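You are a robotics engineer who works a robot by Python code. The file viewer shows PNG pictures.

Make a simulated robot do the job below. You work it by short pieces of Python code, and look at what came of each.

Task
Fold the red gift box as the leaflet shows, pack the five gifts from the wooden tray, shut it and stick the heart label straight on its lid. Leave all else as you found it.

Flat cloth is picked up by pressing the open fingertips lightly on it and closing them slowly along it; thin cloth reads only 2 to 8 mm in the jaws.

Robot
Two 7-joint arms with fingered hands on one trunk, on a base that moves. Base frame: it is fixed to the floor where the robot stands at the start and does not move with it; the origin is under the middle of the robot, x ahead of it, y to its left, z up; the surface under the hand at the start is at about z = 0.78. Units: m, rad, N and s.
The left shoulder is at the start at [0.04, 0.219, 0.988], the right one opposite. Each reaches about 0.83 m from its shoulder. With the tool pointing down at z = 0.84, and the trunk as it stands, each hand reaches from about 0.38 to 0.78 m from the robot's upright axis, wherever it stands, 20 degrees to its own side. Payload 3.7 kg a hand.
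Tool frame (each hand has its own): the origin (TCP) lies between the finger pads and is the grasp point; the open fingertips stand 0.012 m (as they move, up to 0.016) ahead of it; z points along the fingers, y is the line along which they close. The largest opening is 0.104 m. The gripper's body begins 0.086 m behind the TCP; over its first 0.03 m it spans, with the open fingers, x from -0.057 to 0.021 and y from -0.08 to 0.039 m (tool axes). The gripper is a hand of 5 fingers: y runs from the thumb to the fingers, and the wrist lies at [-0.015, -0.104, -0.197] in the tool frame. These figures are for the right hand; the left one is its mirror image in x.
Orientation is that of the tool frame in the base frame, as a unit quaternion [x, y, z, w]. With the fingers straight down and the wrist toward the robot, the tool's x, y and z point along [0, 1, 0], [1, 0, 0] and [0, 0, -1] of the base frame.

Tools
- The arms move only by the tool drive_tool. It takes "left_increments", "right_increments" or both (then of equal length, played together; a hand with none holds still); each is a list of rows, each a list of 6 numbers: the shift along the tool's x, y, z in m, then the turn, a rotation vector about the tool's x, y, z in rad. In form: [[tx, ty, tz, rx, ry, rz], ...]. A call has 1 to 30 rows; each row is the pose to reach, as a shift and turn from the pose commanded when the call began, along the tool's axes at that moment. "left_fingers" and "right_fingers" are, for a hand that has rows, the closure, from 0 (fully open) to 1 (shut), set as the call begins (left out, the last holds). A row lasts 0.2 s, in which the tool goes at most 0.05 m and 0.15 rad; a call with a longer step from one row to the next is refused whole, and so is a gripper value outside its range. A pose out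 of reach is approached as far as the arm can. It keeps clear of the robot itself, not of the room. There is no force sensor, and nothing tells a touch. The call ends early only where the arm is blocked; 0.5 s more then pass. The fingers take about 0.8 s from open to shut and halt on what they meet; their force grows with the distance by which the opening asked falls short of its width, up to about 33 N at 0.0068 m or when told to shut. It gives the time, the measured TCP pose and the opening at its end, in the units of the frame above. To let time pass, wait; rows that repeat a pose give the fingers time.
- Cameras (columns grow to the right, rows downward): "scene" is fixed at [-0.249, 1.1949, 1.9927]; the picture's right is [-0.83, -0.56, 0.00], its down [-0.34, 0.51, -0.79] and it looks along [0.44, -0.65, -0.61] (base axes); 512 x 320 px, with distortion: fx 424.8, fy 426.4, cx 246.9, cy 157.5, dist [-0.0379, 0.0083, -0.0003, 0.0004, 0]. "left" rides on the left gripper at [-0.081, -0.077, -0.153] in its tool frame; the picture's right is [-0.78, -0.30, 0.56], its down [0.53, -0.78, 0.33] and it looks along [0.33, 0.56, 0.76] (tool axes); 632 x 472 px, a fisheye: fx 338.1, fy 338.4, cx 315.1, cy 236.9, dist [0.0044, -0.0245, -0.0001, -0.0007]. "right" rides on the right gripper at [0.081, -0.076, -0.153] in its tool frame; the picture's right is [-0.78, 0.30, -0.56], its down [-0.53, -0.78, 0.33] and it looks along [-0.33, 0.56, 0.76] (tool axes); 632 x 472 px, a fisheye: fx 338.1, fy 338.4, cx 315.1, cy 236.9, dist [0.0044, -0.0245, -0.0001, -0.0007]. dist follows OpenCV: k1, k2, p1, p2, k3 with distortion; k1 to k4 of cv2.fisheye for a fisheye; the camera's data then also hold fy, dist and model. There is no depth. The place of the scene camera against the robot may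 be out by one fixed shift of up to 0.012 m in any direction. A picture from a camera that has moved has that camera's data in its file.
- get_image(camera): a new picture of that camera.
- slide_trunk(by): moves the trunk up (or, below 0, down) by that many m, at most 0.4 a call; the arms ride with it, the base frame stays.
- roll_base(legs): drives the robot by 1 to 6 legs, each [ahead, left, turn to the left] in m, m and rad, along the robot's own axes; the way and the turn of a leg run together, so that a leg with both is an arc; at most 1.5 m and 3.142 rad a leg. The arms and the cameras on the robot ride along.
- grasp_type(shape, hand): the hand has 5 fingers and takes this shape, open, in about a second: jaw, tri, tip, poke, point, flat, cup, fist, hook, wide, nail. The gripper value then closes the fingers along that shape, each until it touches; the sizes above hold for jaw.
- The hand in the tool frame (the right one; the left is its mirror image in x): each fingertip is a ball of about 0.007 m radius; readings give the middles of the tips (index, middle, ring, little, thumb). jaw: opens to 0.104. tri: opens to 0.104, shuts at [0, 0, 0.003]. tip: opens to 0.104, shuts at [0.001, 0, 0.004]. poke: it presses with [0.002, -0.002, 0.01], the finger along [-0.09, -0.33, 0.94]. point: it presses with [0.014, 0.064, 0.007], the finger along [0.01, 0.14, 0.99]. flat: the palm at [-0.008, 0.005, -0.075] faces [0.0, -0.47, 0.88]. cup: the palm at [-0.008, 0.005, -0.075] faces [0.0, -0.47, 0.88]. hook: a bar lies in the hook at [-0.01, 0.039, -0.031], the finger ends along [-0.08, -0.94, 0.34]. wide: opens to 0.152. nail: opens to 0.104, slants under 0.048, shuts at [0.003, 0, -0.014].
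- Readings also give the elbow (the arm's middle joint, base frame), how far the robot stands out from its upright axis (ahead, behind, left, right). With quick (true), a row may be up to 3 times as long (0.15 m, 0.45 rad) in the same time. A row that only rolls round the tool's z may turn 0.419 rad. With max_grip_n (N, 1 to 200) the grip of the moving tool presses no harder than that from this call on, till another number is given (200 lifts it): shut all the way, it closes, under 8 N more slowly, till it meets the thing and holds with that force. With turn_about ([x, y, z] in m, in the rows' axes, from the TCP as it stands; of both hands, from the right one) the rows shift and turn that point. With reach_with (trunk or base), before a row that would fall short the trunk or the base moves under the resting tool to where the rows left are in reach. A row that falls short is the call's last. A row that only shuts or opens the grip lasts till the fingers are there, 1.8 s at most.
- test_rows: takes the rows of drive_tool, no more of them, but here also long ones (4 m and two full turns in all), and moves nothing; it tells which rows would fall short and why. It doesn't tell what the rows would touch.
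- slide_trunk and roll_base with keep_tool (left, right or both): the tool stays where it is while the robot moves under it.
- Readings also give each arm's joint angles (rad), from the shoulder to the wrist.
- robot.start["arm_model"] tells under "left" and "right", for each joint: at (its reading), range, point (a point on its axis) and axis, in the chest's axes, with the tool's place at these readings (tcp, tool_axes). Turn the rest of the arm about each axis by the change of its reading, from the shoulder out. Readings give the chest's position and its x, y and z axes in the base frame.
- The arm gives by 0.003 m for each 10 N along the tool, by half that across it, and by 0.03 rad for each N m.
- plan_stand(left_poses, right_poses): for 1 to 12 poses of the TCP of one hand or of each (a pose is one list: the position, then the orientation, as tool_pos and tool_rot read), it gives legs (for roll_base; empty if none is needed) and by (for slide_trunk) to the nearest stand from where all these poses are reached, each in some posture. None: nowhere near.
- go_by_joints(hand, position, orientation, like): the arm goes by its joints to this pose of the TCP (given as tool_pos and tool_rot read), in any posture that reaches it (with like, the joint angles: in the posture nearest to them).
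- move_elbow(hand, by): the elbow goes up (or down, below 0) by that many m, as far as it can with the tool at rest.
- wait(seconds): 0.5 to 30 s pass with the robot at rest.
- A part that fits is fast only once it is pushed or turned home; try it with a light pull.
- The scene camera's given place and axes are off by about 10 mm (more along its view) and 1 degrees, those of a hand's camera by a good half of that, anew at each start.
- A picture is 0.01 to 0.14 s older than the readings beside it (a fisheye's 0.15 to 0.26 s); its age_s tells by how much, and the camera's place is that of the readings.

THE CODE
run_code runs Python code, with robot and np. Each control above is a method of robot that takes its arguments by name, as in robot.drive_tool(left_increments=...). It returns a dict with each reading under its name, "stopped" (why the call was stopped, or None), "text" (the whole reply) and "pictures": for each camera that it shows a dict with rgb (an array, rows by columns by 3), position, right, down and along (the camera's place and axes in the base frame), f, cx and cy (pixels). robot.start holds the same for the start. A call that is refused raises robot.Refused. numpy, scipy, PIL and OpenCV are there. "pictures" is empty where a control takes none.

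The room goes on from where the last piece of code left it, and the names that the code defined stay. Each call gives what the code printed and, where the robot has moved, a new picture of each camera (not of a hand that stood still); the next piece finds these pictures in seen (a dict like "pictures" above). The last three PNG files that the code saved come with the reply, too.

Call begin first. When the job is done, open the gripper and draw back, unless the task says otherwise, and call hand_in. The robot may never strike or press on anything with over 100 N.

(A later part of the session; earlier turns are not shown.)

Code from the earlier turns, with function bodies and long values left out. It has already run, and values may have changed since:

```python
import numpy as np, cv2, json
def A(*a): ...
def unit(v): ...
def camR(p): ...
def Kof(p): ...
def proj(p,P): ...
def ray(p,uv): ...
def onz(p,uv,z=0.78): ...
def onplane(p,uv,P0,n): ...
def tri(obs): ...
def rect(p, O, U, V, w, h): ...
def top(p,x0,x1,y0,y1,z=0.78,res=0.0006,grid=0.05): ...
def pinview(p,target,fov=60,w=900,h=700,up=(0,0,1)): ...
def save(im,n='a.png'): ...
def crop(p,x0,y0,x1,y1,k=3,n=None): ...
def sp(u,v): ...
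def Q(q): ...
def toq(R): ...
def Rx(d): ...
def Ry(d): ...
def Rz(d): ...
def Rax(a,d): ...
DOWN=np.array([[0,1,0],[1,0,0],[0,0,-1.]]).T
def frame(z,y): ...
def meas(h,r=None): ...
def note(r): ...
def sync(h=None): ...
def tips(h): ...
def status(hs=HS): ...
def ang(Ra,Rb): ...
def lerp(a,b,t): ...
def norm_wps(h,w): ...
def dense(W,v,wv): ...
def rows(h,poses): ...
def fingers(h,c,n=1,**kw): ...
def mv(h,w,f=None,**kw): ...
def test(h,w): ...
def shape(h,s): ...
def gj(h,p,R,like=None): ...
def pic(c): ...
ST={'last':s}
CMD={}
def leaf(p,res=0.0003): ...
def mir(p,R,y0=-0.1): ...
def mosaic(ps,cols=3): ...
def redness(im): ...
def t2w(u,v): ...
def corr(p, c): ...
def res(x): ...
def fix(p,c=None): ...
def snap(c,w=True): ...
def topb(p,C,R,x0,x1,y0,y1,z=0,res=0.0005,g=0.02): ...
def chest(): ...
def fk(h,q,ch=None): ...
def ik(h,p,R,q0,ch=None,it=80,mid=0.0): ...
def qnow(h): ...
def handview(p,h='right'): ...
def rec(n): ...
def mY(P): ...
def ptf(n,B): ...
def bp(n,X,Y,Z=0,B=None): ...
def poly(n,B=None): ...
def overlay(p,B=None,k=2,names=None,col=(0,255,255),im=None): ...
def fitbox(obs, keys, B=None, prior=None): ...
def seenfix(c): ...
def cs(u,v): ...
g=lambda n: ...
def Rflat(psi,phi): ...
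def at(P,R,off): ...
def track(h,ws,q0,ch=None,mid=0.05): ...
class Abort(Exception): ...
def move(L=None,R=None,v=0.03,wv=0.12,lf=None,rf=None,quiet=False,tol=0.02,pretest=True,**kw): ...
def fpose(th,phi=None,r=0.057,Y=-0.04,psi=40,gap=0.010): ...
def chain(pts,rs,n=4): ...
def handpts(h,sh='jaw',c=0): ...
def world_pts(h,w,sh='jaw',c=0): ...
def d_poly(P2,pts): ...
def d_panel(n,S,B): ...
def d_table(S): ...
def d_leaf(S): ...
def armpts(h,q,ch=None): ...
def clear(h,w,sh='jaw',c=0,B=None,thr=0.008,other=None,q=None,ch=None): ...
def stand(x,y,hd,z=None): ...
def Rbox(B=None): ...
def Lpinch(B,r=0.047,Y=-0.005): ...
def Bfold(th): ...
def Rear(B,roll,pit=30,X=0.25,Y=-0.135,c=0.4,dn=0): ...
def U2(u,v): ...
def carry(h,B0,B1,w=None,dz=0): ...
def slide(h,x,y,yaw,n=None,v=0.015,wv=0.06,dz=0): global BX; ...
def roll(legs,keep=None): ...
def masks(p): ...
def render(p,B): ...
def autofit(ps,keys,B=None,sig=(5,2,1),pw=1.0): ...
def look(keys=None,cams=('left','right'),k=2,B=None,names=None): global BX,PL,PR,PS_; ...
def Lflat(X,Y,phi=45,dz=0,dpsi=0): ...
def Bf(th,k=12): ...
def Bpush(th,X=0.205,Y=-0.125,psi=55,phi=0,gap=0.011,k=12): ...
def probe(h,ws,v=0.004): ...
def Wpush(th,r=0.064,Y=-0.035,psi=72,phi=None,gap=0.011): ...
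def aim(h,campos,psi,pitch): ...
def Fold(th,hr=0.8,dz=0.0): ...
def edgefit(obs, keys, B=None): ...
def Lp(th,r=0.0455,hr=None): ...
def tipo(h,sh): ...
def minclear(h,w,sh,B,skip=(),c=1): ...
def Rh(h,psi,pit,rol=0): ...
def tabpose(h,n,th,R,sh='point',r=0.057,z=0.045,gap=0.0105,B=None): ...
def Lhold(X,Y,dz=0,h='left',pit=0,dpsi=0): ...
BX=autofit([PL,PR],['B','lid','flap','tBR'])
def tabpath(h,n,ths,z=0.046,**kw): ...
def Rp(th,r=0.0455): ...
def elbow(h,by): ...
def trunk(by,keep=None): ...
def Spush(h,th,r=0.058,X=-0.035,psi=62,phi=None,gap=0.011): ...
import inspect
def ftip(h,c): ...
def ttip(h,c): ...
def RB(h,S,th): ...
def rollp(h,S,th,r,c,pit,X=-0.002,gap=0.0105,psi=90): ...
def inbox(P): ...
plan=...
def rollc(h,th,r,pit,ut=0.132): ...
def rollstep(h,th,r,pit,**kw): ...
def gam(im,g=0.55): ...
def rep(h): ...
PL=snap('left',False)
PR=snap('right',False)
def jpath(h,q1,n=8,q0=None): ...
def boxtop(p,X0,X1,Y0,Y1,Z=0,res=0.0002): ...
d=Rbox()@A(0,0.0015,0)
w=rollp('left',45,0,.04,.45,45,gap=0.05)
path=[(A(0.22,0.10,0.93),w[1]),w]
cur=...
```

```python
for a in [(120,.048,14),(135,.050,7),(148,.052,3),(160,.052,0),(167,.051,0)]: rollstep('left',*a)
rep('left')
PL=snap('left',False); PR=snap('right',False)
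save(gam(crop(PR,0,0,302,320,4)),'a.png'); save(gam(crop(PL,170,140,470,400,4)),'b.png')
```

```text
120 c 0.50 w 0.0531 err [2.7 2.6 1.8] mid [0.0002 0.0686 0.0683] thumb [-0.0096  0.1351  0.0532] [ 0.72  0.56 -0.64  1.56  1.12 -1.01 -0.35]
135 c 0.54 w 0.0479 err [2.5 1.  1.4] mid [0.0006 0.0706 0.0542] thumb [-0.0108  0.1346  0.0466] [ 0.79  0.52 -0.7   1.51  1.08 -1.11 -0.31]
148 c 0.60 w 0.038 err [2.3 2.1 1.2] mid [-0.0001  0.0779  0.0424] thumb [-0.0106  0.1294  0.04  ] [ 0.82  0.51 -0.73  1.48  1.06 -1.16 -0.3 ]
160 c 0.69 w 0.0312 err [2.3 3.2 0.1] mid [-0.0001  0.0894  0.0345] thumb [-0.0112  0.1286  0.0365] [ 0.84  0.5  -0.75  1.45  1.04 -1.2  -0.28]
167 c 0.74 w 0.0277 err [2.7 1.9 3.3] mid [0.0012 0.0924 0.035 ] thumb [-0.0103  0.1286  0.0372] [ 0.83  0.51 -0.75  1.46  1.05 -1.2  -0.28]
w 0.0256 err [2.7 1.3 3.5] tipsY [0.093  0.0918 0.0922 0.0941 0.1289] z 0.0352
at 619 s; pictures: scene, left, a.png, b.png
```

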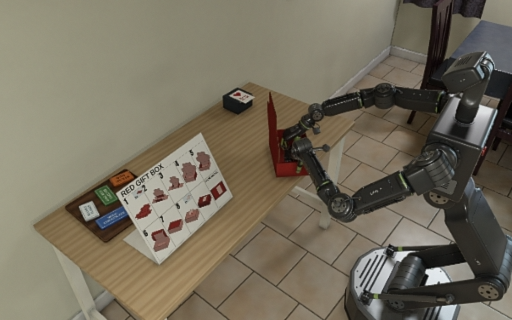

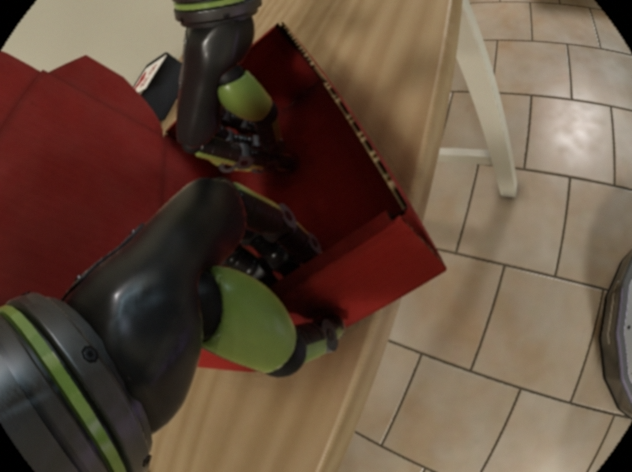

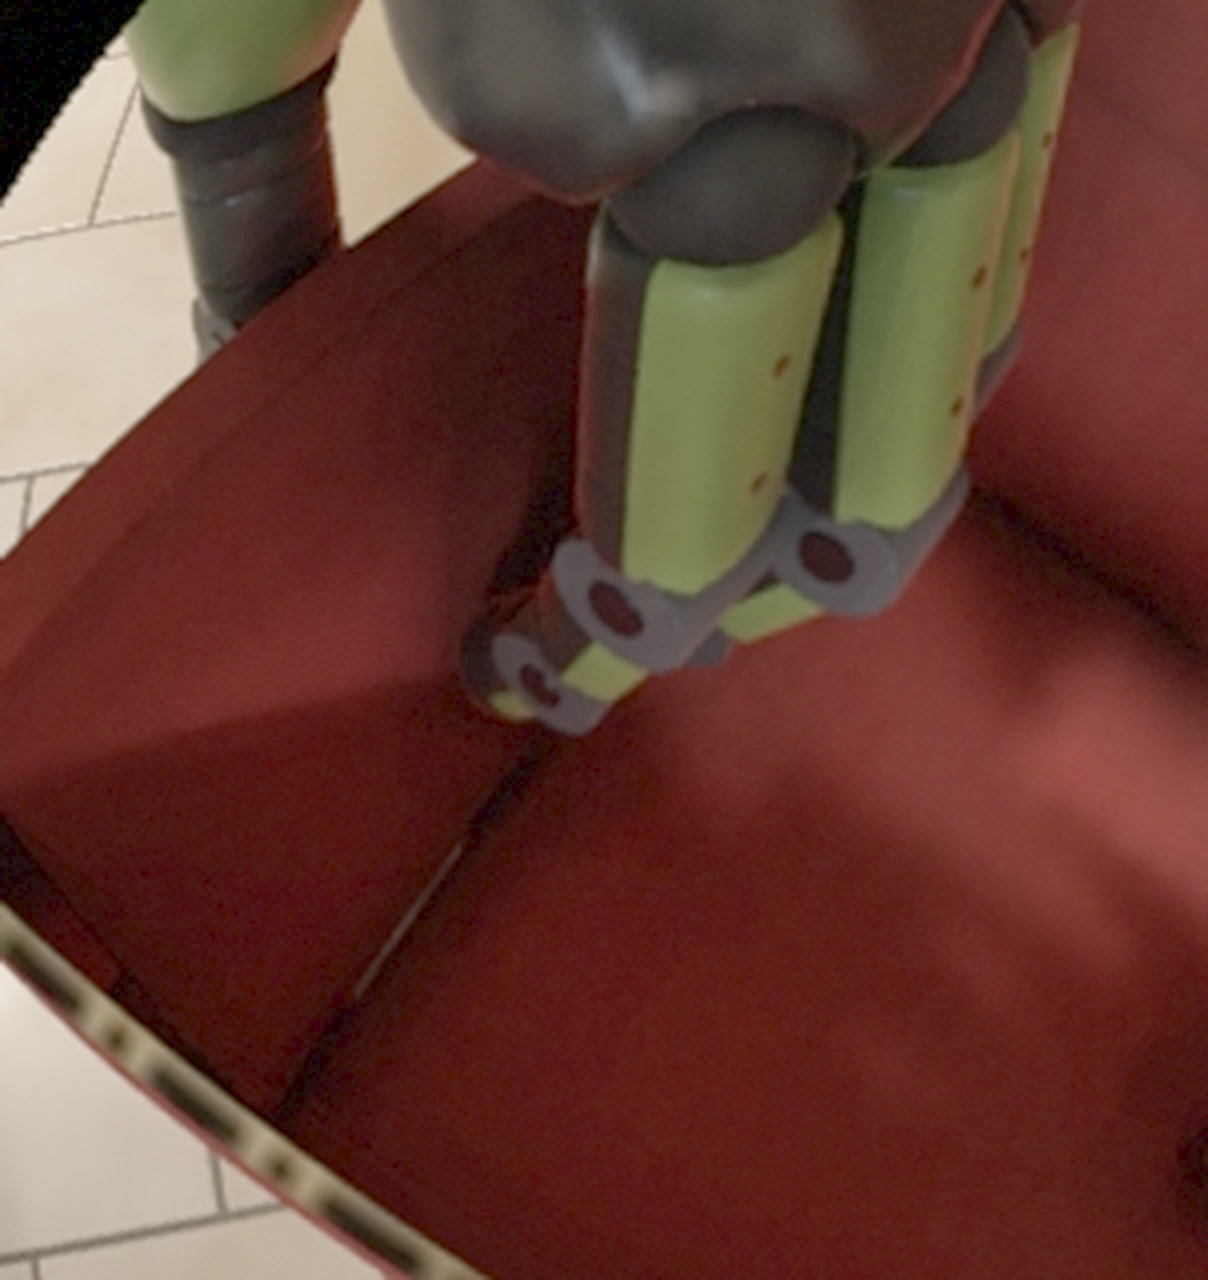

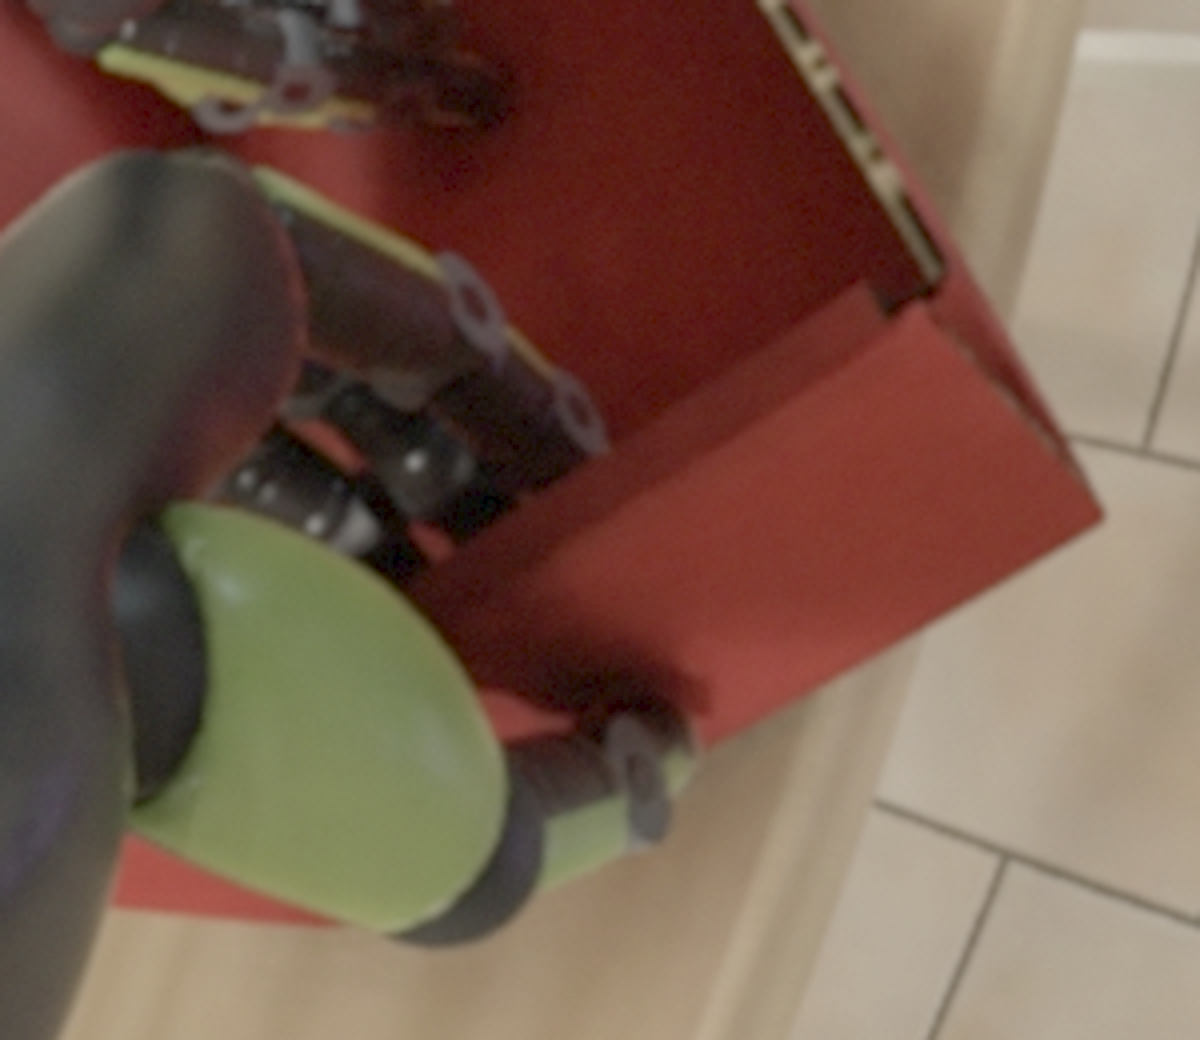

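```python
c,w=rollc('left',180,.049,0)
mv('left',[(w[0]+A(0,0,0.007)+Rbox()@A(0,-0.001,0),w[1])],f=0.85,v=0.002,quiet=True); rep('left')
fingers('left',1,n=4,quiet=True,max_grip_n=33); rep('left'); rep('left')
PL=snap('left',False); PR=snap('right',False)
save(gam(crop(PR,0,0,302,320,4)),'a.png'); save(gam(crop(PL,170,140,470,400,4)),'b.png')
```

```text
w 0.0222 err [ 2.2  0.6 -1.9] tipsY [0.0967 0.096  0.0972 0.0997 0.1296] z 0.0329
w 0.0105 err [ 1.8  2.9 -1.9] tipsY [0.1082 0.1074 0.1056 0.1063 0.1262] z 0.0358
w 0.0105 err [ 1.8  2.8 -1.9] tipsY [0.1081 0.1066 0.1053 0.1055 0.126 ] z 0.0353
at 623 s; pictures: scene, left, a.png, b.png
```

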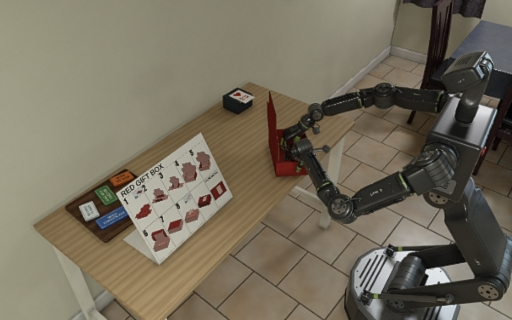

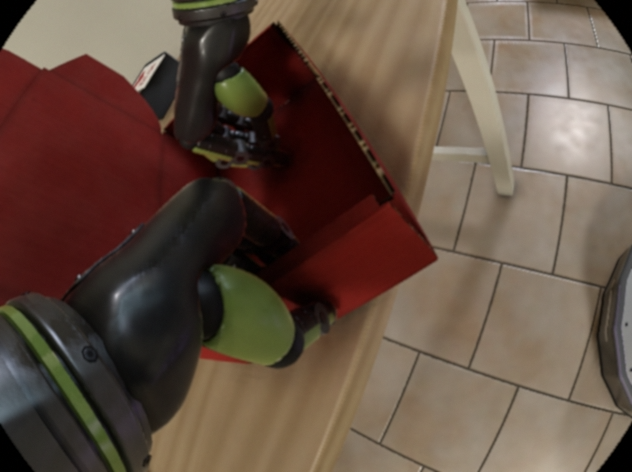

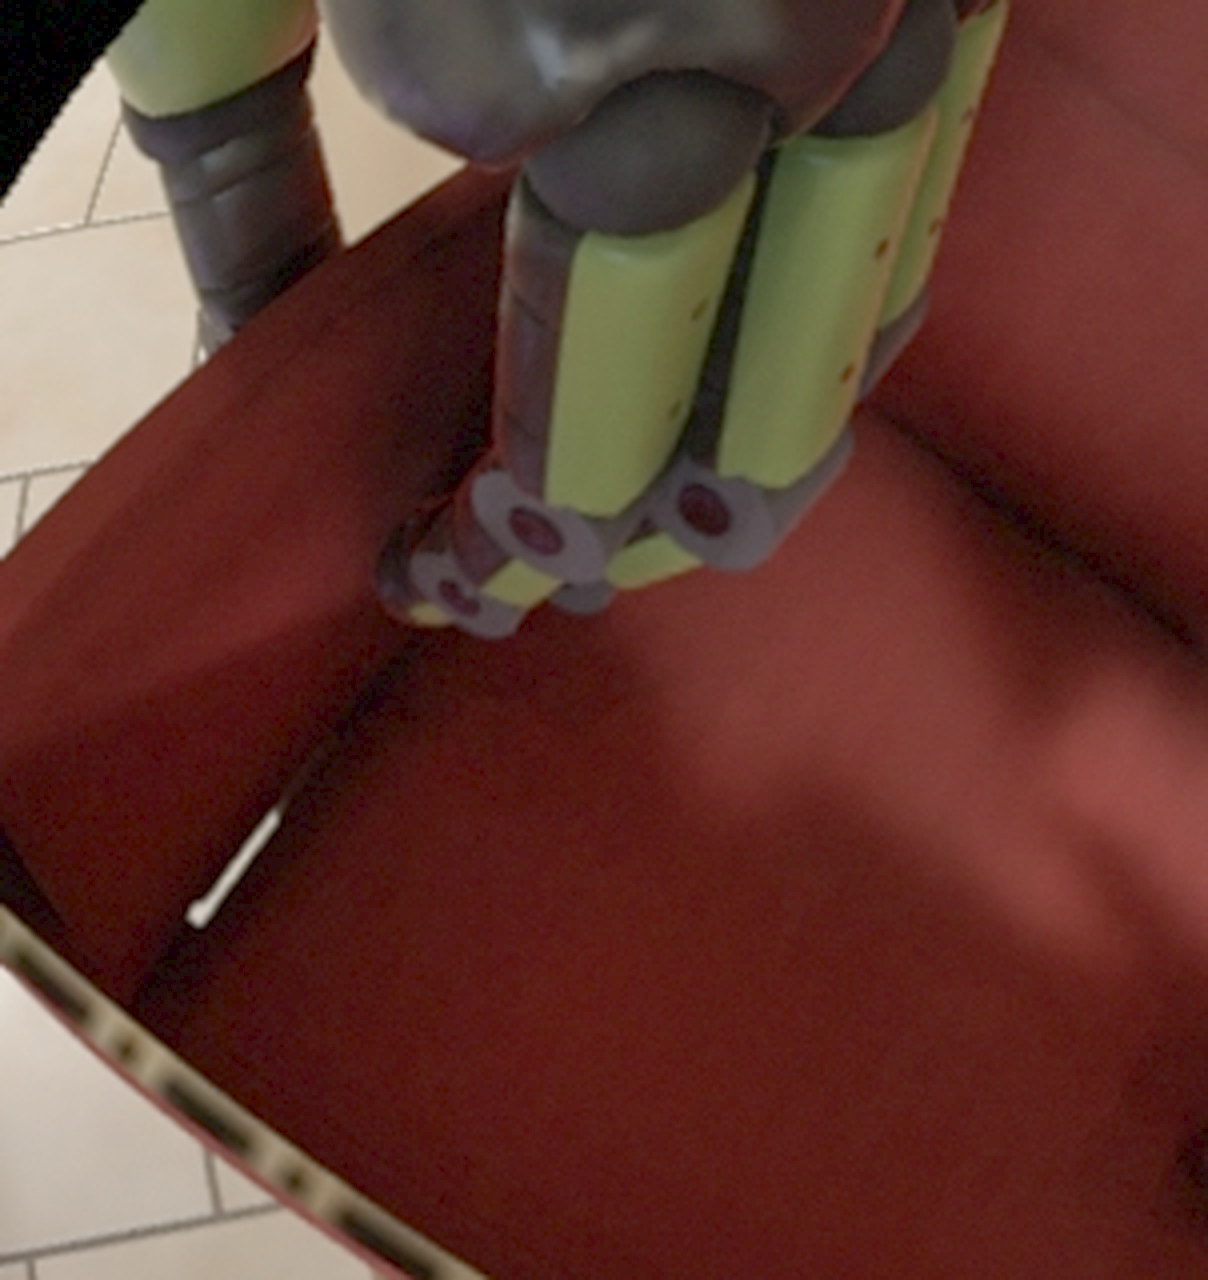

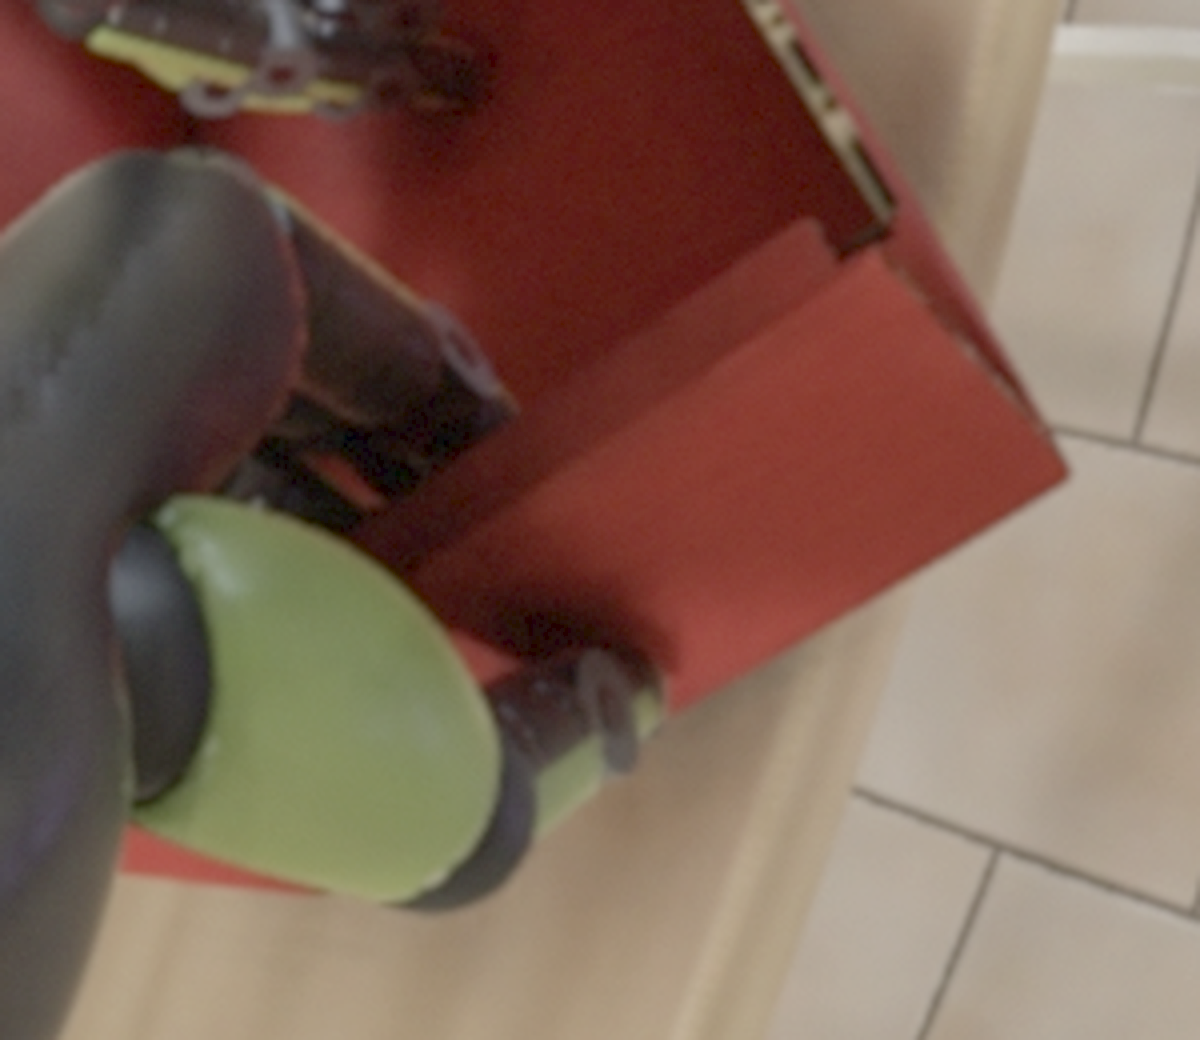

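```python
p,R=CMD['left']
mv('left',[(p+A(0,0,-0.005),R)],v=0.002,quiet=True); rep('left')
PR0=snap('right',False)
fingers('left',0.6,n=3,quiet=True); rep('left')
p,R=CMD['left']
mv('left',[(p+A(0,0,0.08),R)],v=0.015,quiet=True)
BX.update(SL=90,TL=90,IL=90,tFL=90,tBL=90)
ps=look(None,cams=('left','right'))
save(np.hstack([gam(crop(PR0,0,0,202,320,3)),gam(crop(PR,0,0,202,320,3))]),'c.png')
```

```text
w 0.0104 err [2.5 3.3 0.5] tipsY [0.1086 0.1072 0.1059 0.1074 0.1266] z 0.0327
w 0.0419 err [3.  2.  0.2] tipsY [0.0894 0.0889 0.0893 0.086  0.1465] z 0.0302
at 629 s; pictures: scene, left, a.png, b.png, c.png
```

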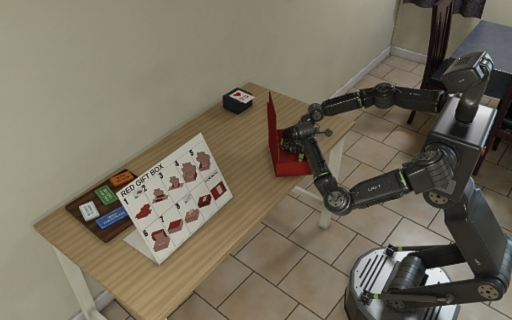

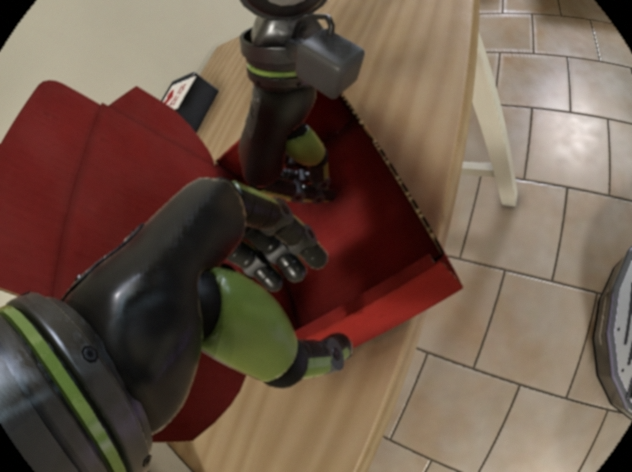

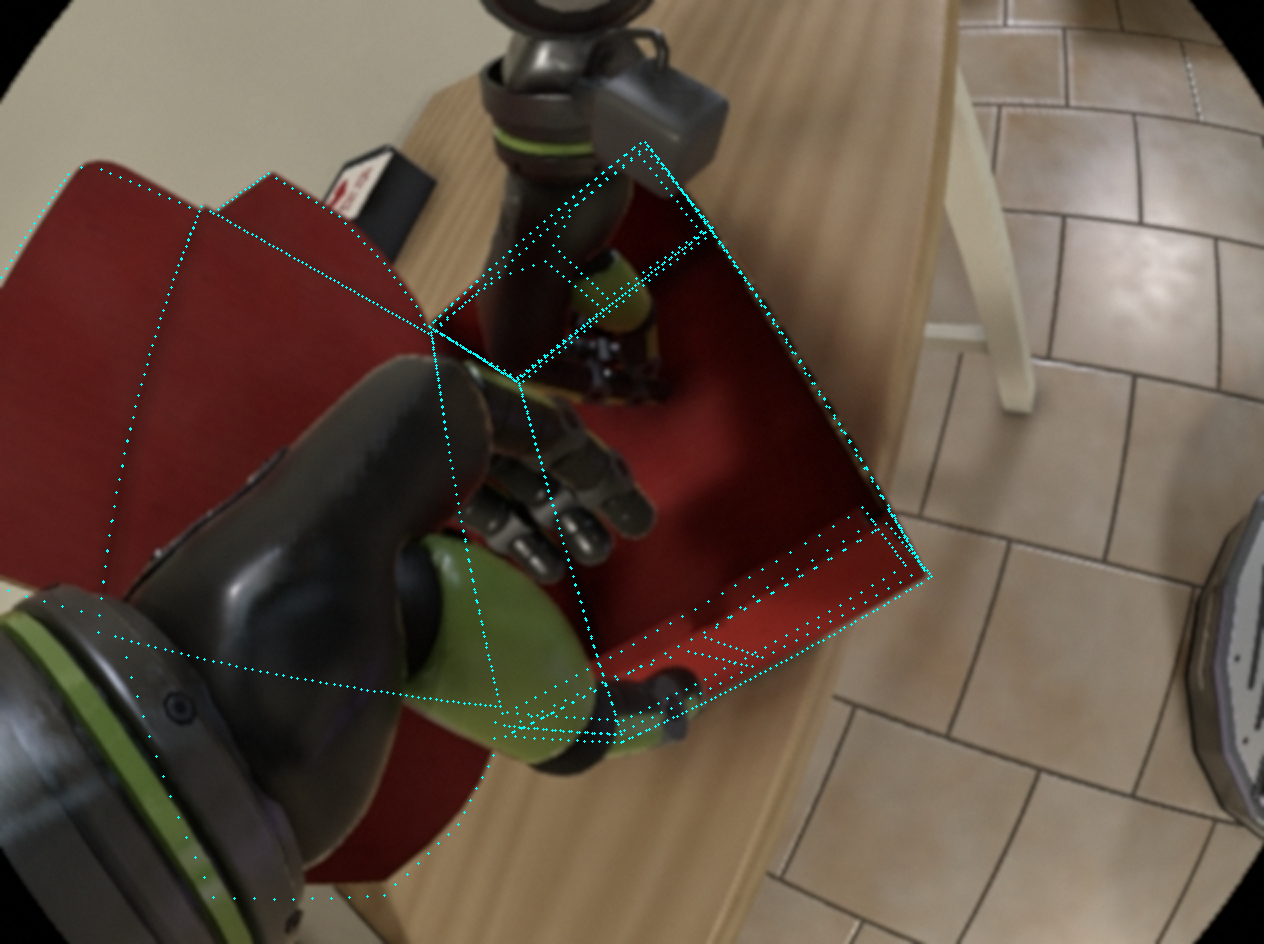

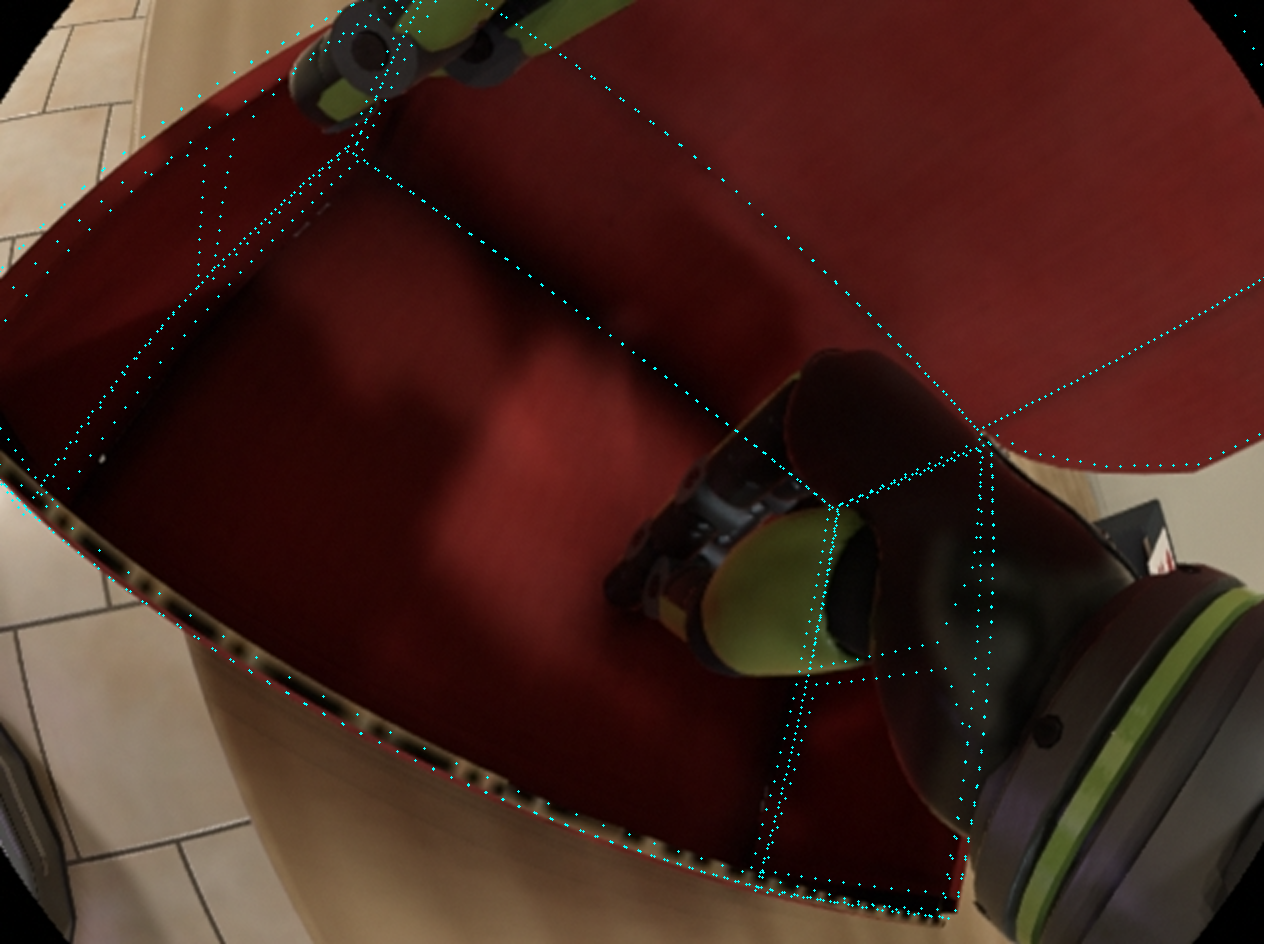

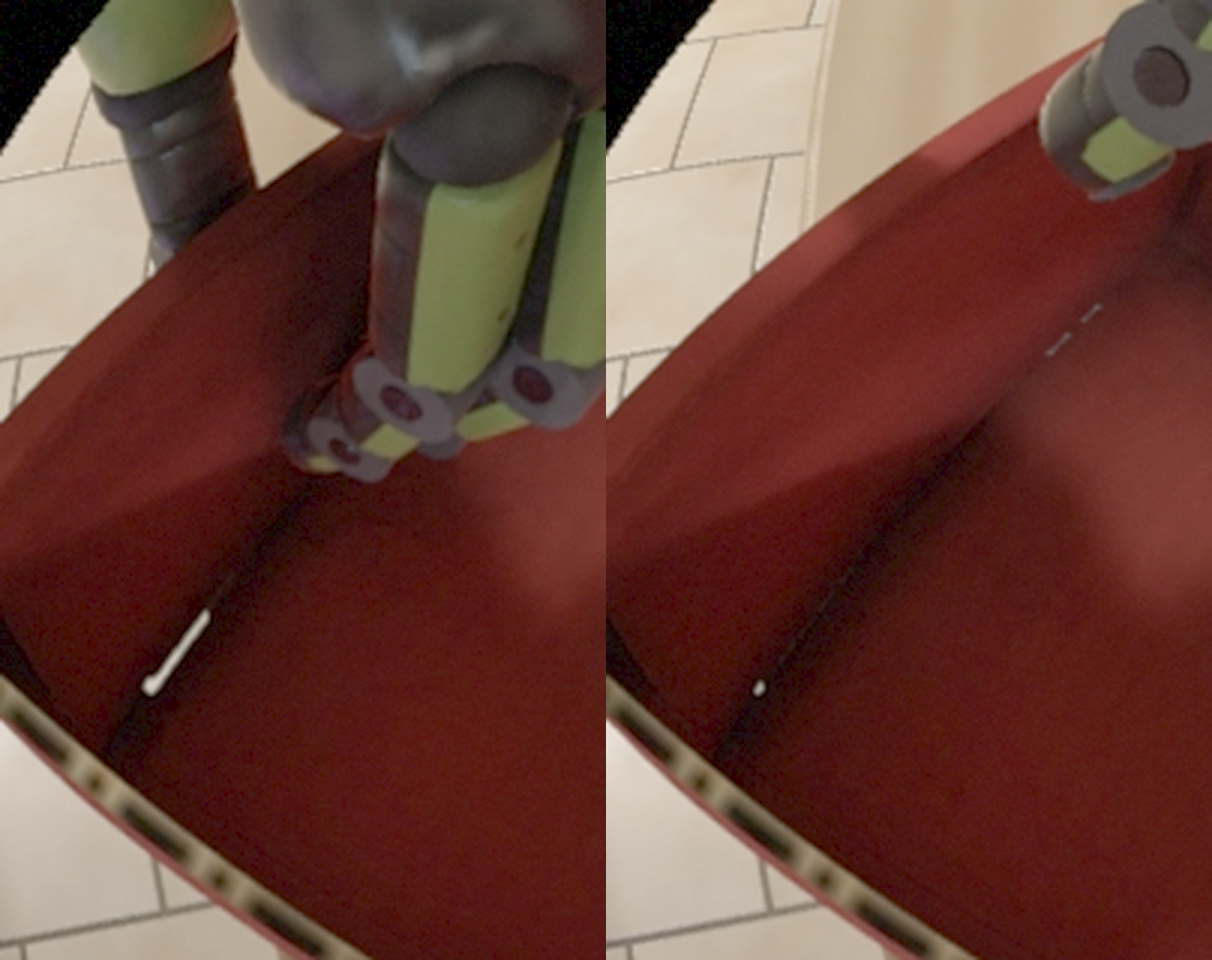

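```python
p,R=CMD['left']
mv('left',[(p+A(-0.03,0.04,0.04),R),(A(0.27,0.14,0.98),Rz(-30)@Ry(-25)@DOWN)],v=0.03)
mv('right',[Lhold(-0.01,-0.033,0.02)],v=0.01,quiet=True)
mv('right',[Lhold(-0.015,-0.03,0.10)],v=0.025,quiet=True)
BX['F']=88
ps=look(['x','y','yaw'],cams=('left','right'))
w=Rp(88); up=(w[0]+A(0,0,0.07),w[1])
mv('right',[up],f=0.55,v=0.025,quiet=True)
mv('right',[w],v=0.015,quiet=True)
fingers('right',1,n=3,max_grip_n=20,quiet=True)
slide('right',0.48,-0.13,-3)
fingers('right',0.55,n=3,quiet=True)
p,R=CMD['right']
mv('right',[(p+A(0,0,0.09),R),(p+A(-0.05,-0.08,0.15),R)],v=0.02)
ps=look(['x','y','yaw','B','lid','flap'],cams=('left','right','scene'))
print(ST['last']['text'])
```

```text
left pos [0.2711 0.1421 0.9802] err mm [1.1 2.1 0.2] ang [-0.3 -0.1 -0. ] w 0.0419 q [-0.01  1.2   0.22  2.05  1.47 -0.83 -0.17] el [-0.14  0.33  1.02]
fit x=0.4478 y=-0.1388 yaw=40.3(0.1)
right pos [ 0.4    -0.1265  0.8258] err mm [ 1.2 -0.8  1.4] ang [0.1 0.2 0.1] w 0.0001 q [ 1.57  0.02 -1.97  1.2   1.   -0.96  1.42] el [ 0.16 -0.4   1.13]
right pos [ 0.3488 -0.2063  0.9757] err mm [-0.  -0.6  1.3] ang [-0.   0.1  0.1] w 0.0466 q [ 1.88  0.36 -1.85  1.69  1.17 -1.17  1.38] el [ 0.13 -0.5   1.22]
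fit x=0.4801 y=-0.1270 yaw=-2.0(0.1) B=86.2(0.6) lid=6.7(0.9) flap=-25.8(0.8)
t: 647.7
left_tool_pos: [0.2708, 0.1418, 0.9802]
left_tool_rot: [0.846, 0.488, 0.107, 0.188]
left_grip_width: 0.0419
left_shape: jaw
left_fingertips: [[-0.0059, 0.0277, 0.0046], [0.0106, 0.0282, 0.004], [0.0268, 0.0278, 0.0004], [0.0423, 0.0311, -0.0121], [-0.0002, -0.0294, 0.0032]]
left_joint angles: [-0.009, 1.201, 0.216, 2.049, 1.475, -0.84, -0.164]
left_elbow: [-0.1414, 0.3302, 1.0218]
right_tool_pos: [0.3486, -0.2065, 0.9757]
right_tool_rot: [0.675, 0.738, 0.012, 0.011]
right_grip_width: 0.0466
right_shape: jaw
right_fingertips: [[0.0061, 0.0299, 0.0046], [-0.011, 0.0303, 0.0035], [-0.0281, 0.0309, 0.0002], [-0.0423, 0.033, -0.012], [-0.0004, -0.0315, 0.0029]]
right_joint angles: [1.883, 0.365, -1.852, 1.688, 1.168, -1.169, 1.375]
right_elbow: [0.1294, -0.5019, 1.2201]
trunk travel left (down, up): [-0.371, 0.101]
robot x, y, heading: [-0.2009, -0.1876, -0.003]
stands out: [0.614, 0.363, 0.591, 0.38]
chest position: [-0.1979, -0.184, 1.1311]
chest axes: [[1.0, 0.0008, -0.0016], [-0.0008, 1.0, -0.0016], [0.0016, 0.0016, 1.0]]
at 648 s; pictures: scene, right, left, a.png, b.png, c.png
```

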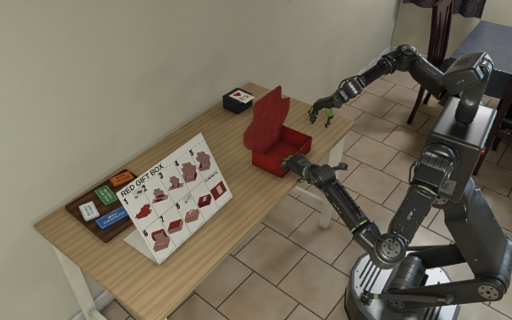

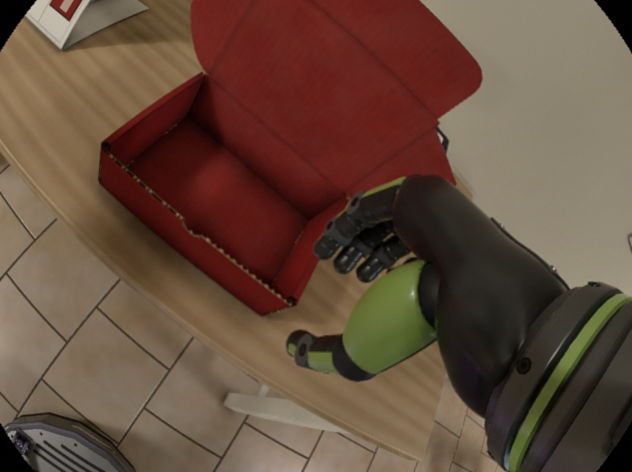

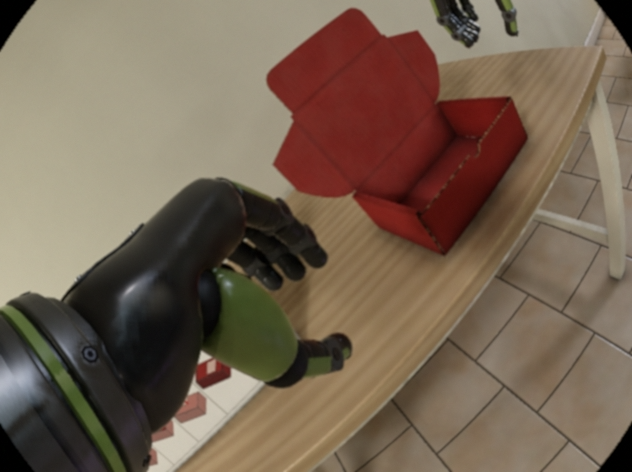

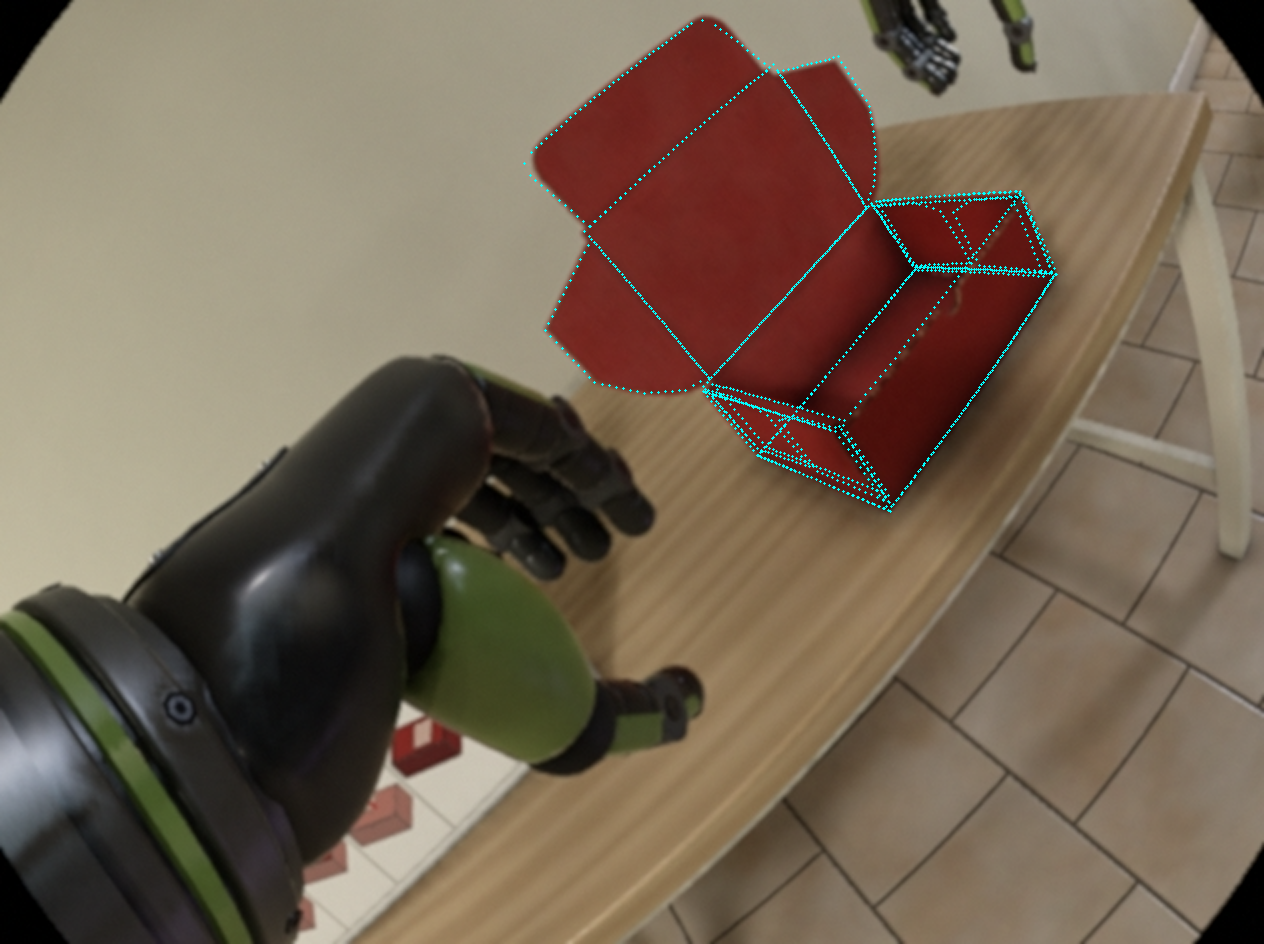

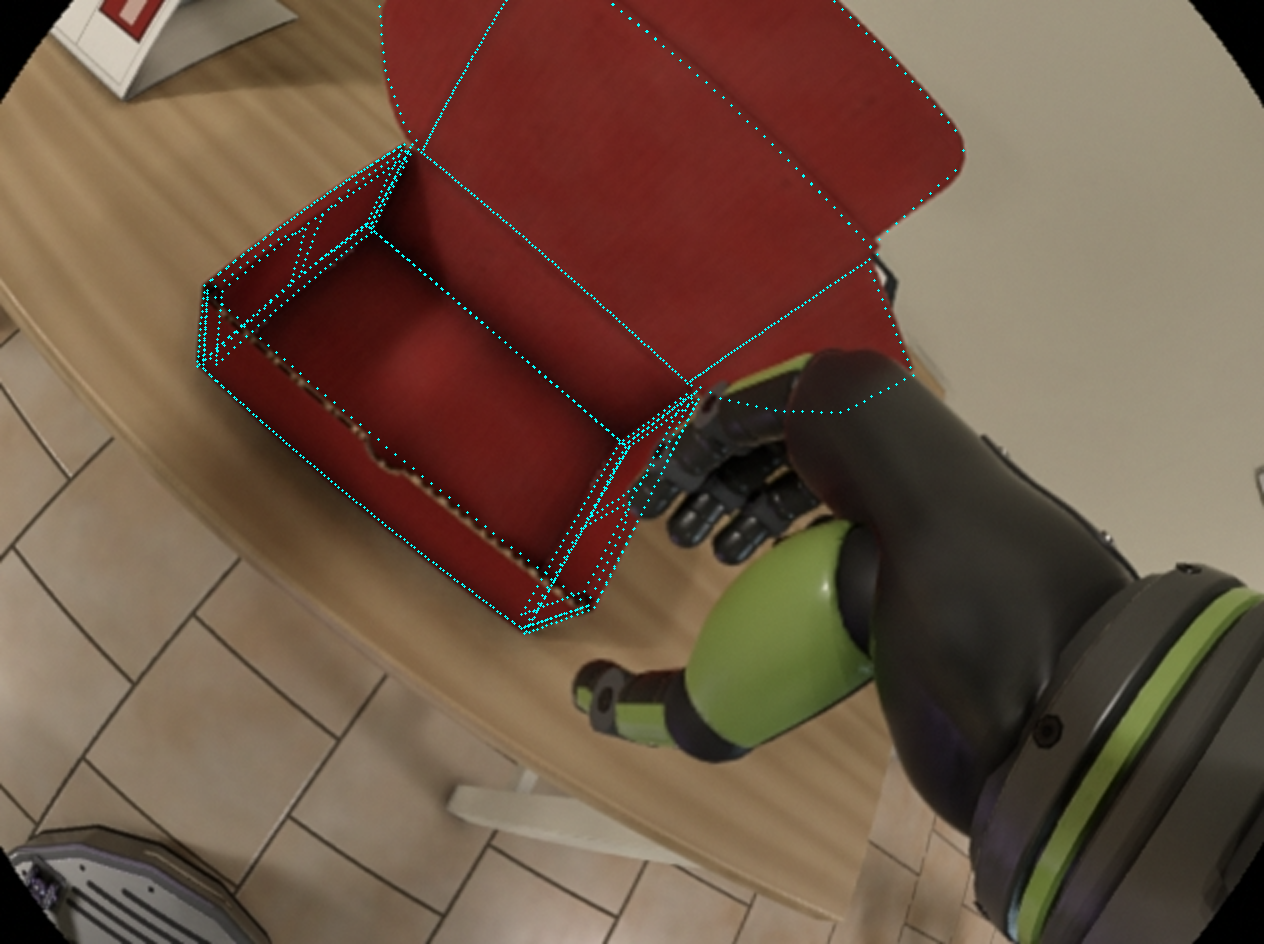

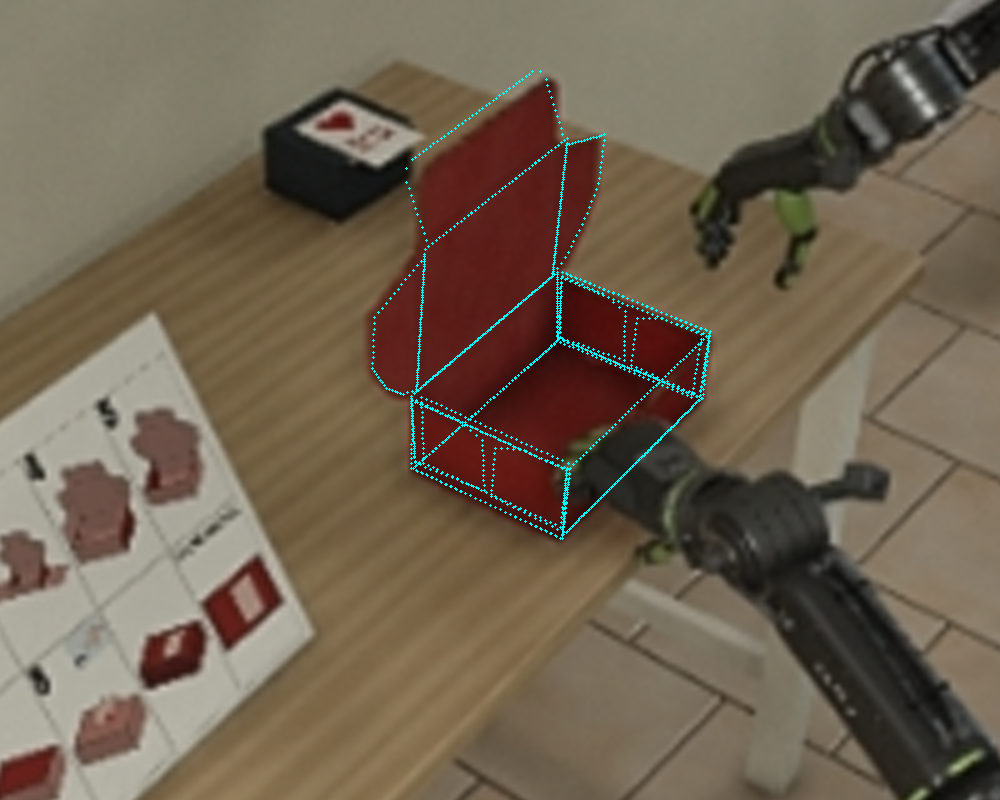

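```python
open('lib8.py','w').write('\n'.join(inspect.getsource(f) for f in [ftip,ttip,inbox,jpath,gam,boxtop,rep]))
BX.update(B=90,lid=-2,flap=-5)
BOX0=dict(BX)
mv('right',[(A(0.28,-0.38,0.99),Rz(10)@Ry(-15)@DOWN)],v=0.03,quiet=True)
mv('left',[(A(0.25,0.18,1.02),Rz(0)@Ry(-25)@DOWN)],v=0.03,quiet=True)
roll([[-0.1,0.45,0]])
roll([[0,0,1.2]])
ps=look(None,cams=('left','right'),k=1)
for c in ('left','right'):
    p={'left':PL,'right':PR}[c]; print(c,p['position'],p['along'])
save(np.hstack([PL['rgb'],PR['rgb']]),'a.png')
save(np.hstack([top(PL,-0.6,1.3,0.4,2.2,z=0,res=0.003,grid=0.2),top(PR,-0.6,1.3,0.4,2.2,z=0,res=0.003,grid=0.2)]),'b.png')
```

```text
robot [-0.2999, 0.2628, 0.004] None []
robot [-0.3049, 0.2602, 1.199] None []
left [-0.4495  0.6582  1.1254] [-0.0167  0.8942 -0.4472]
right [-0.0524  0.5361  1.1202] [ 0.4731  0.6511 -0.5934]
at 658 s; pictures: scene, right, left, a.png, b.png
```

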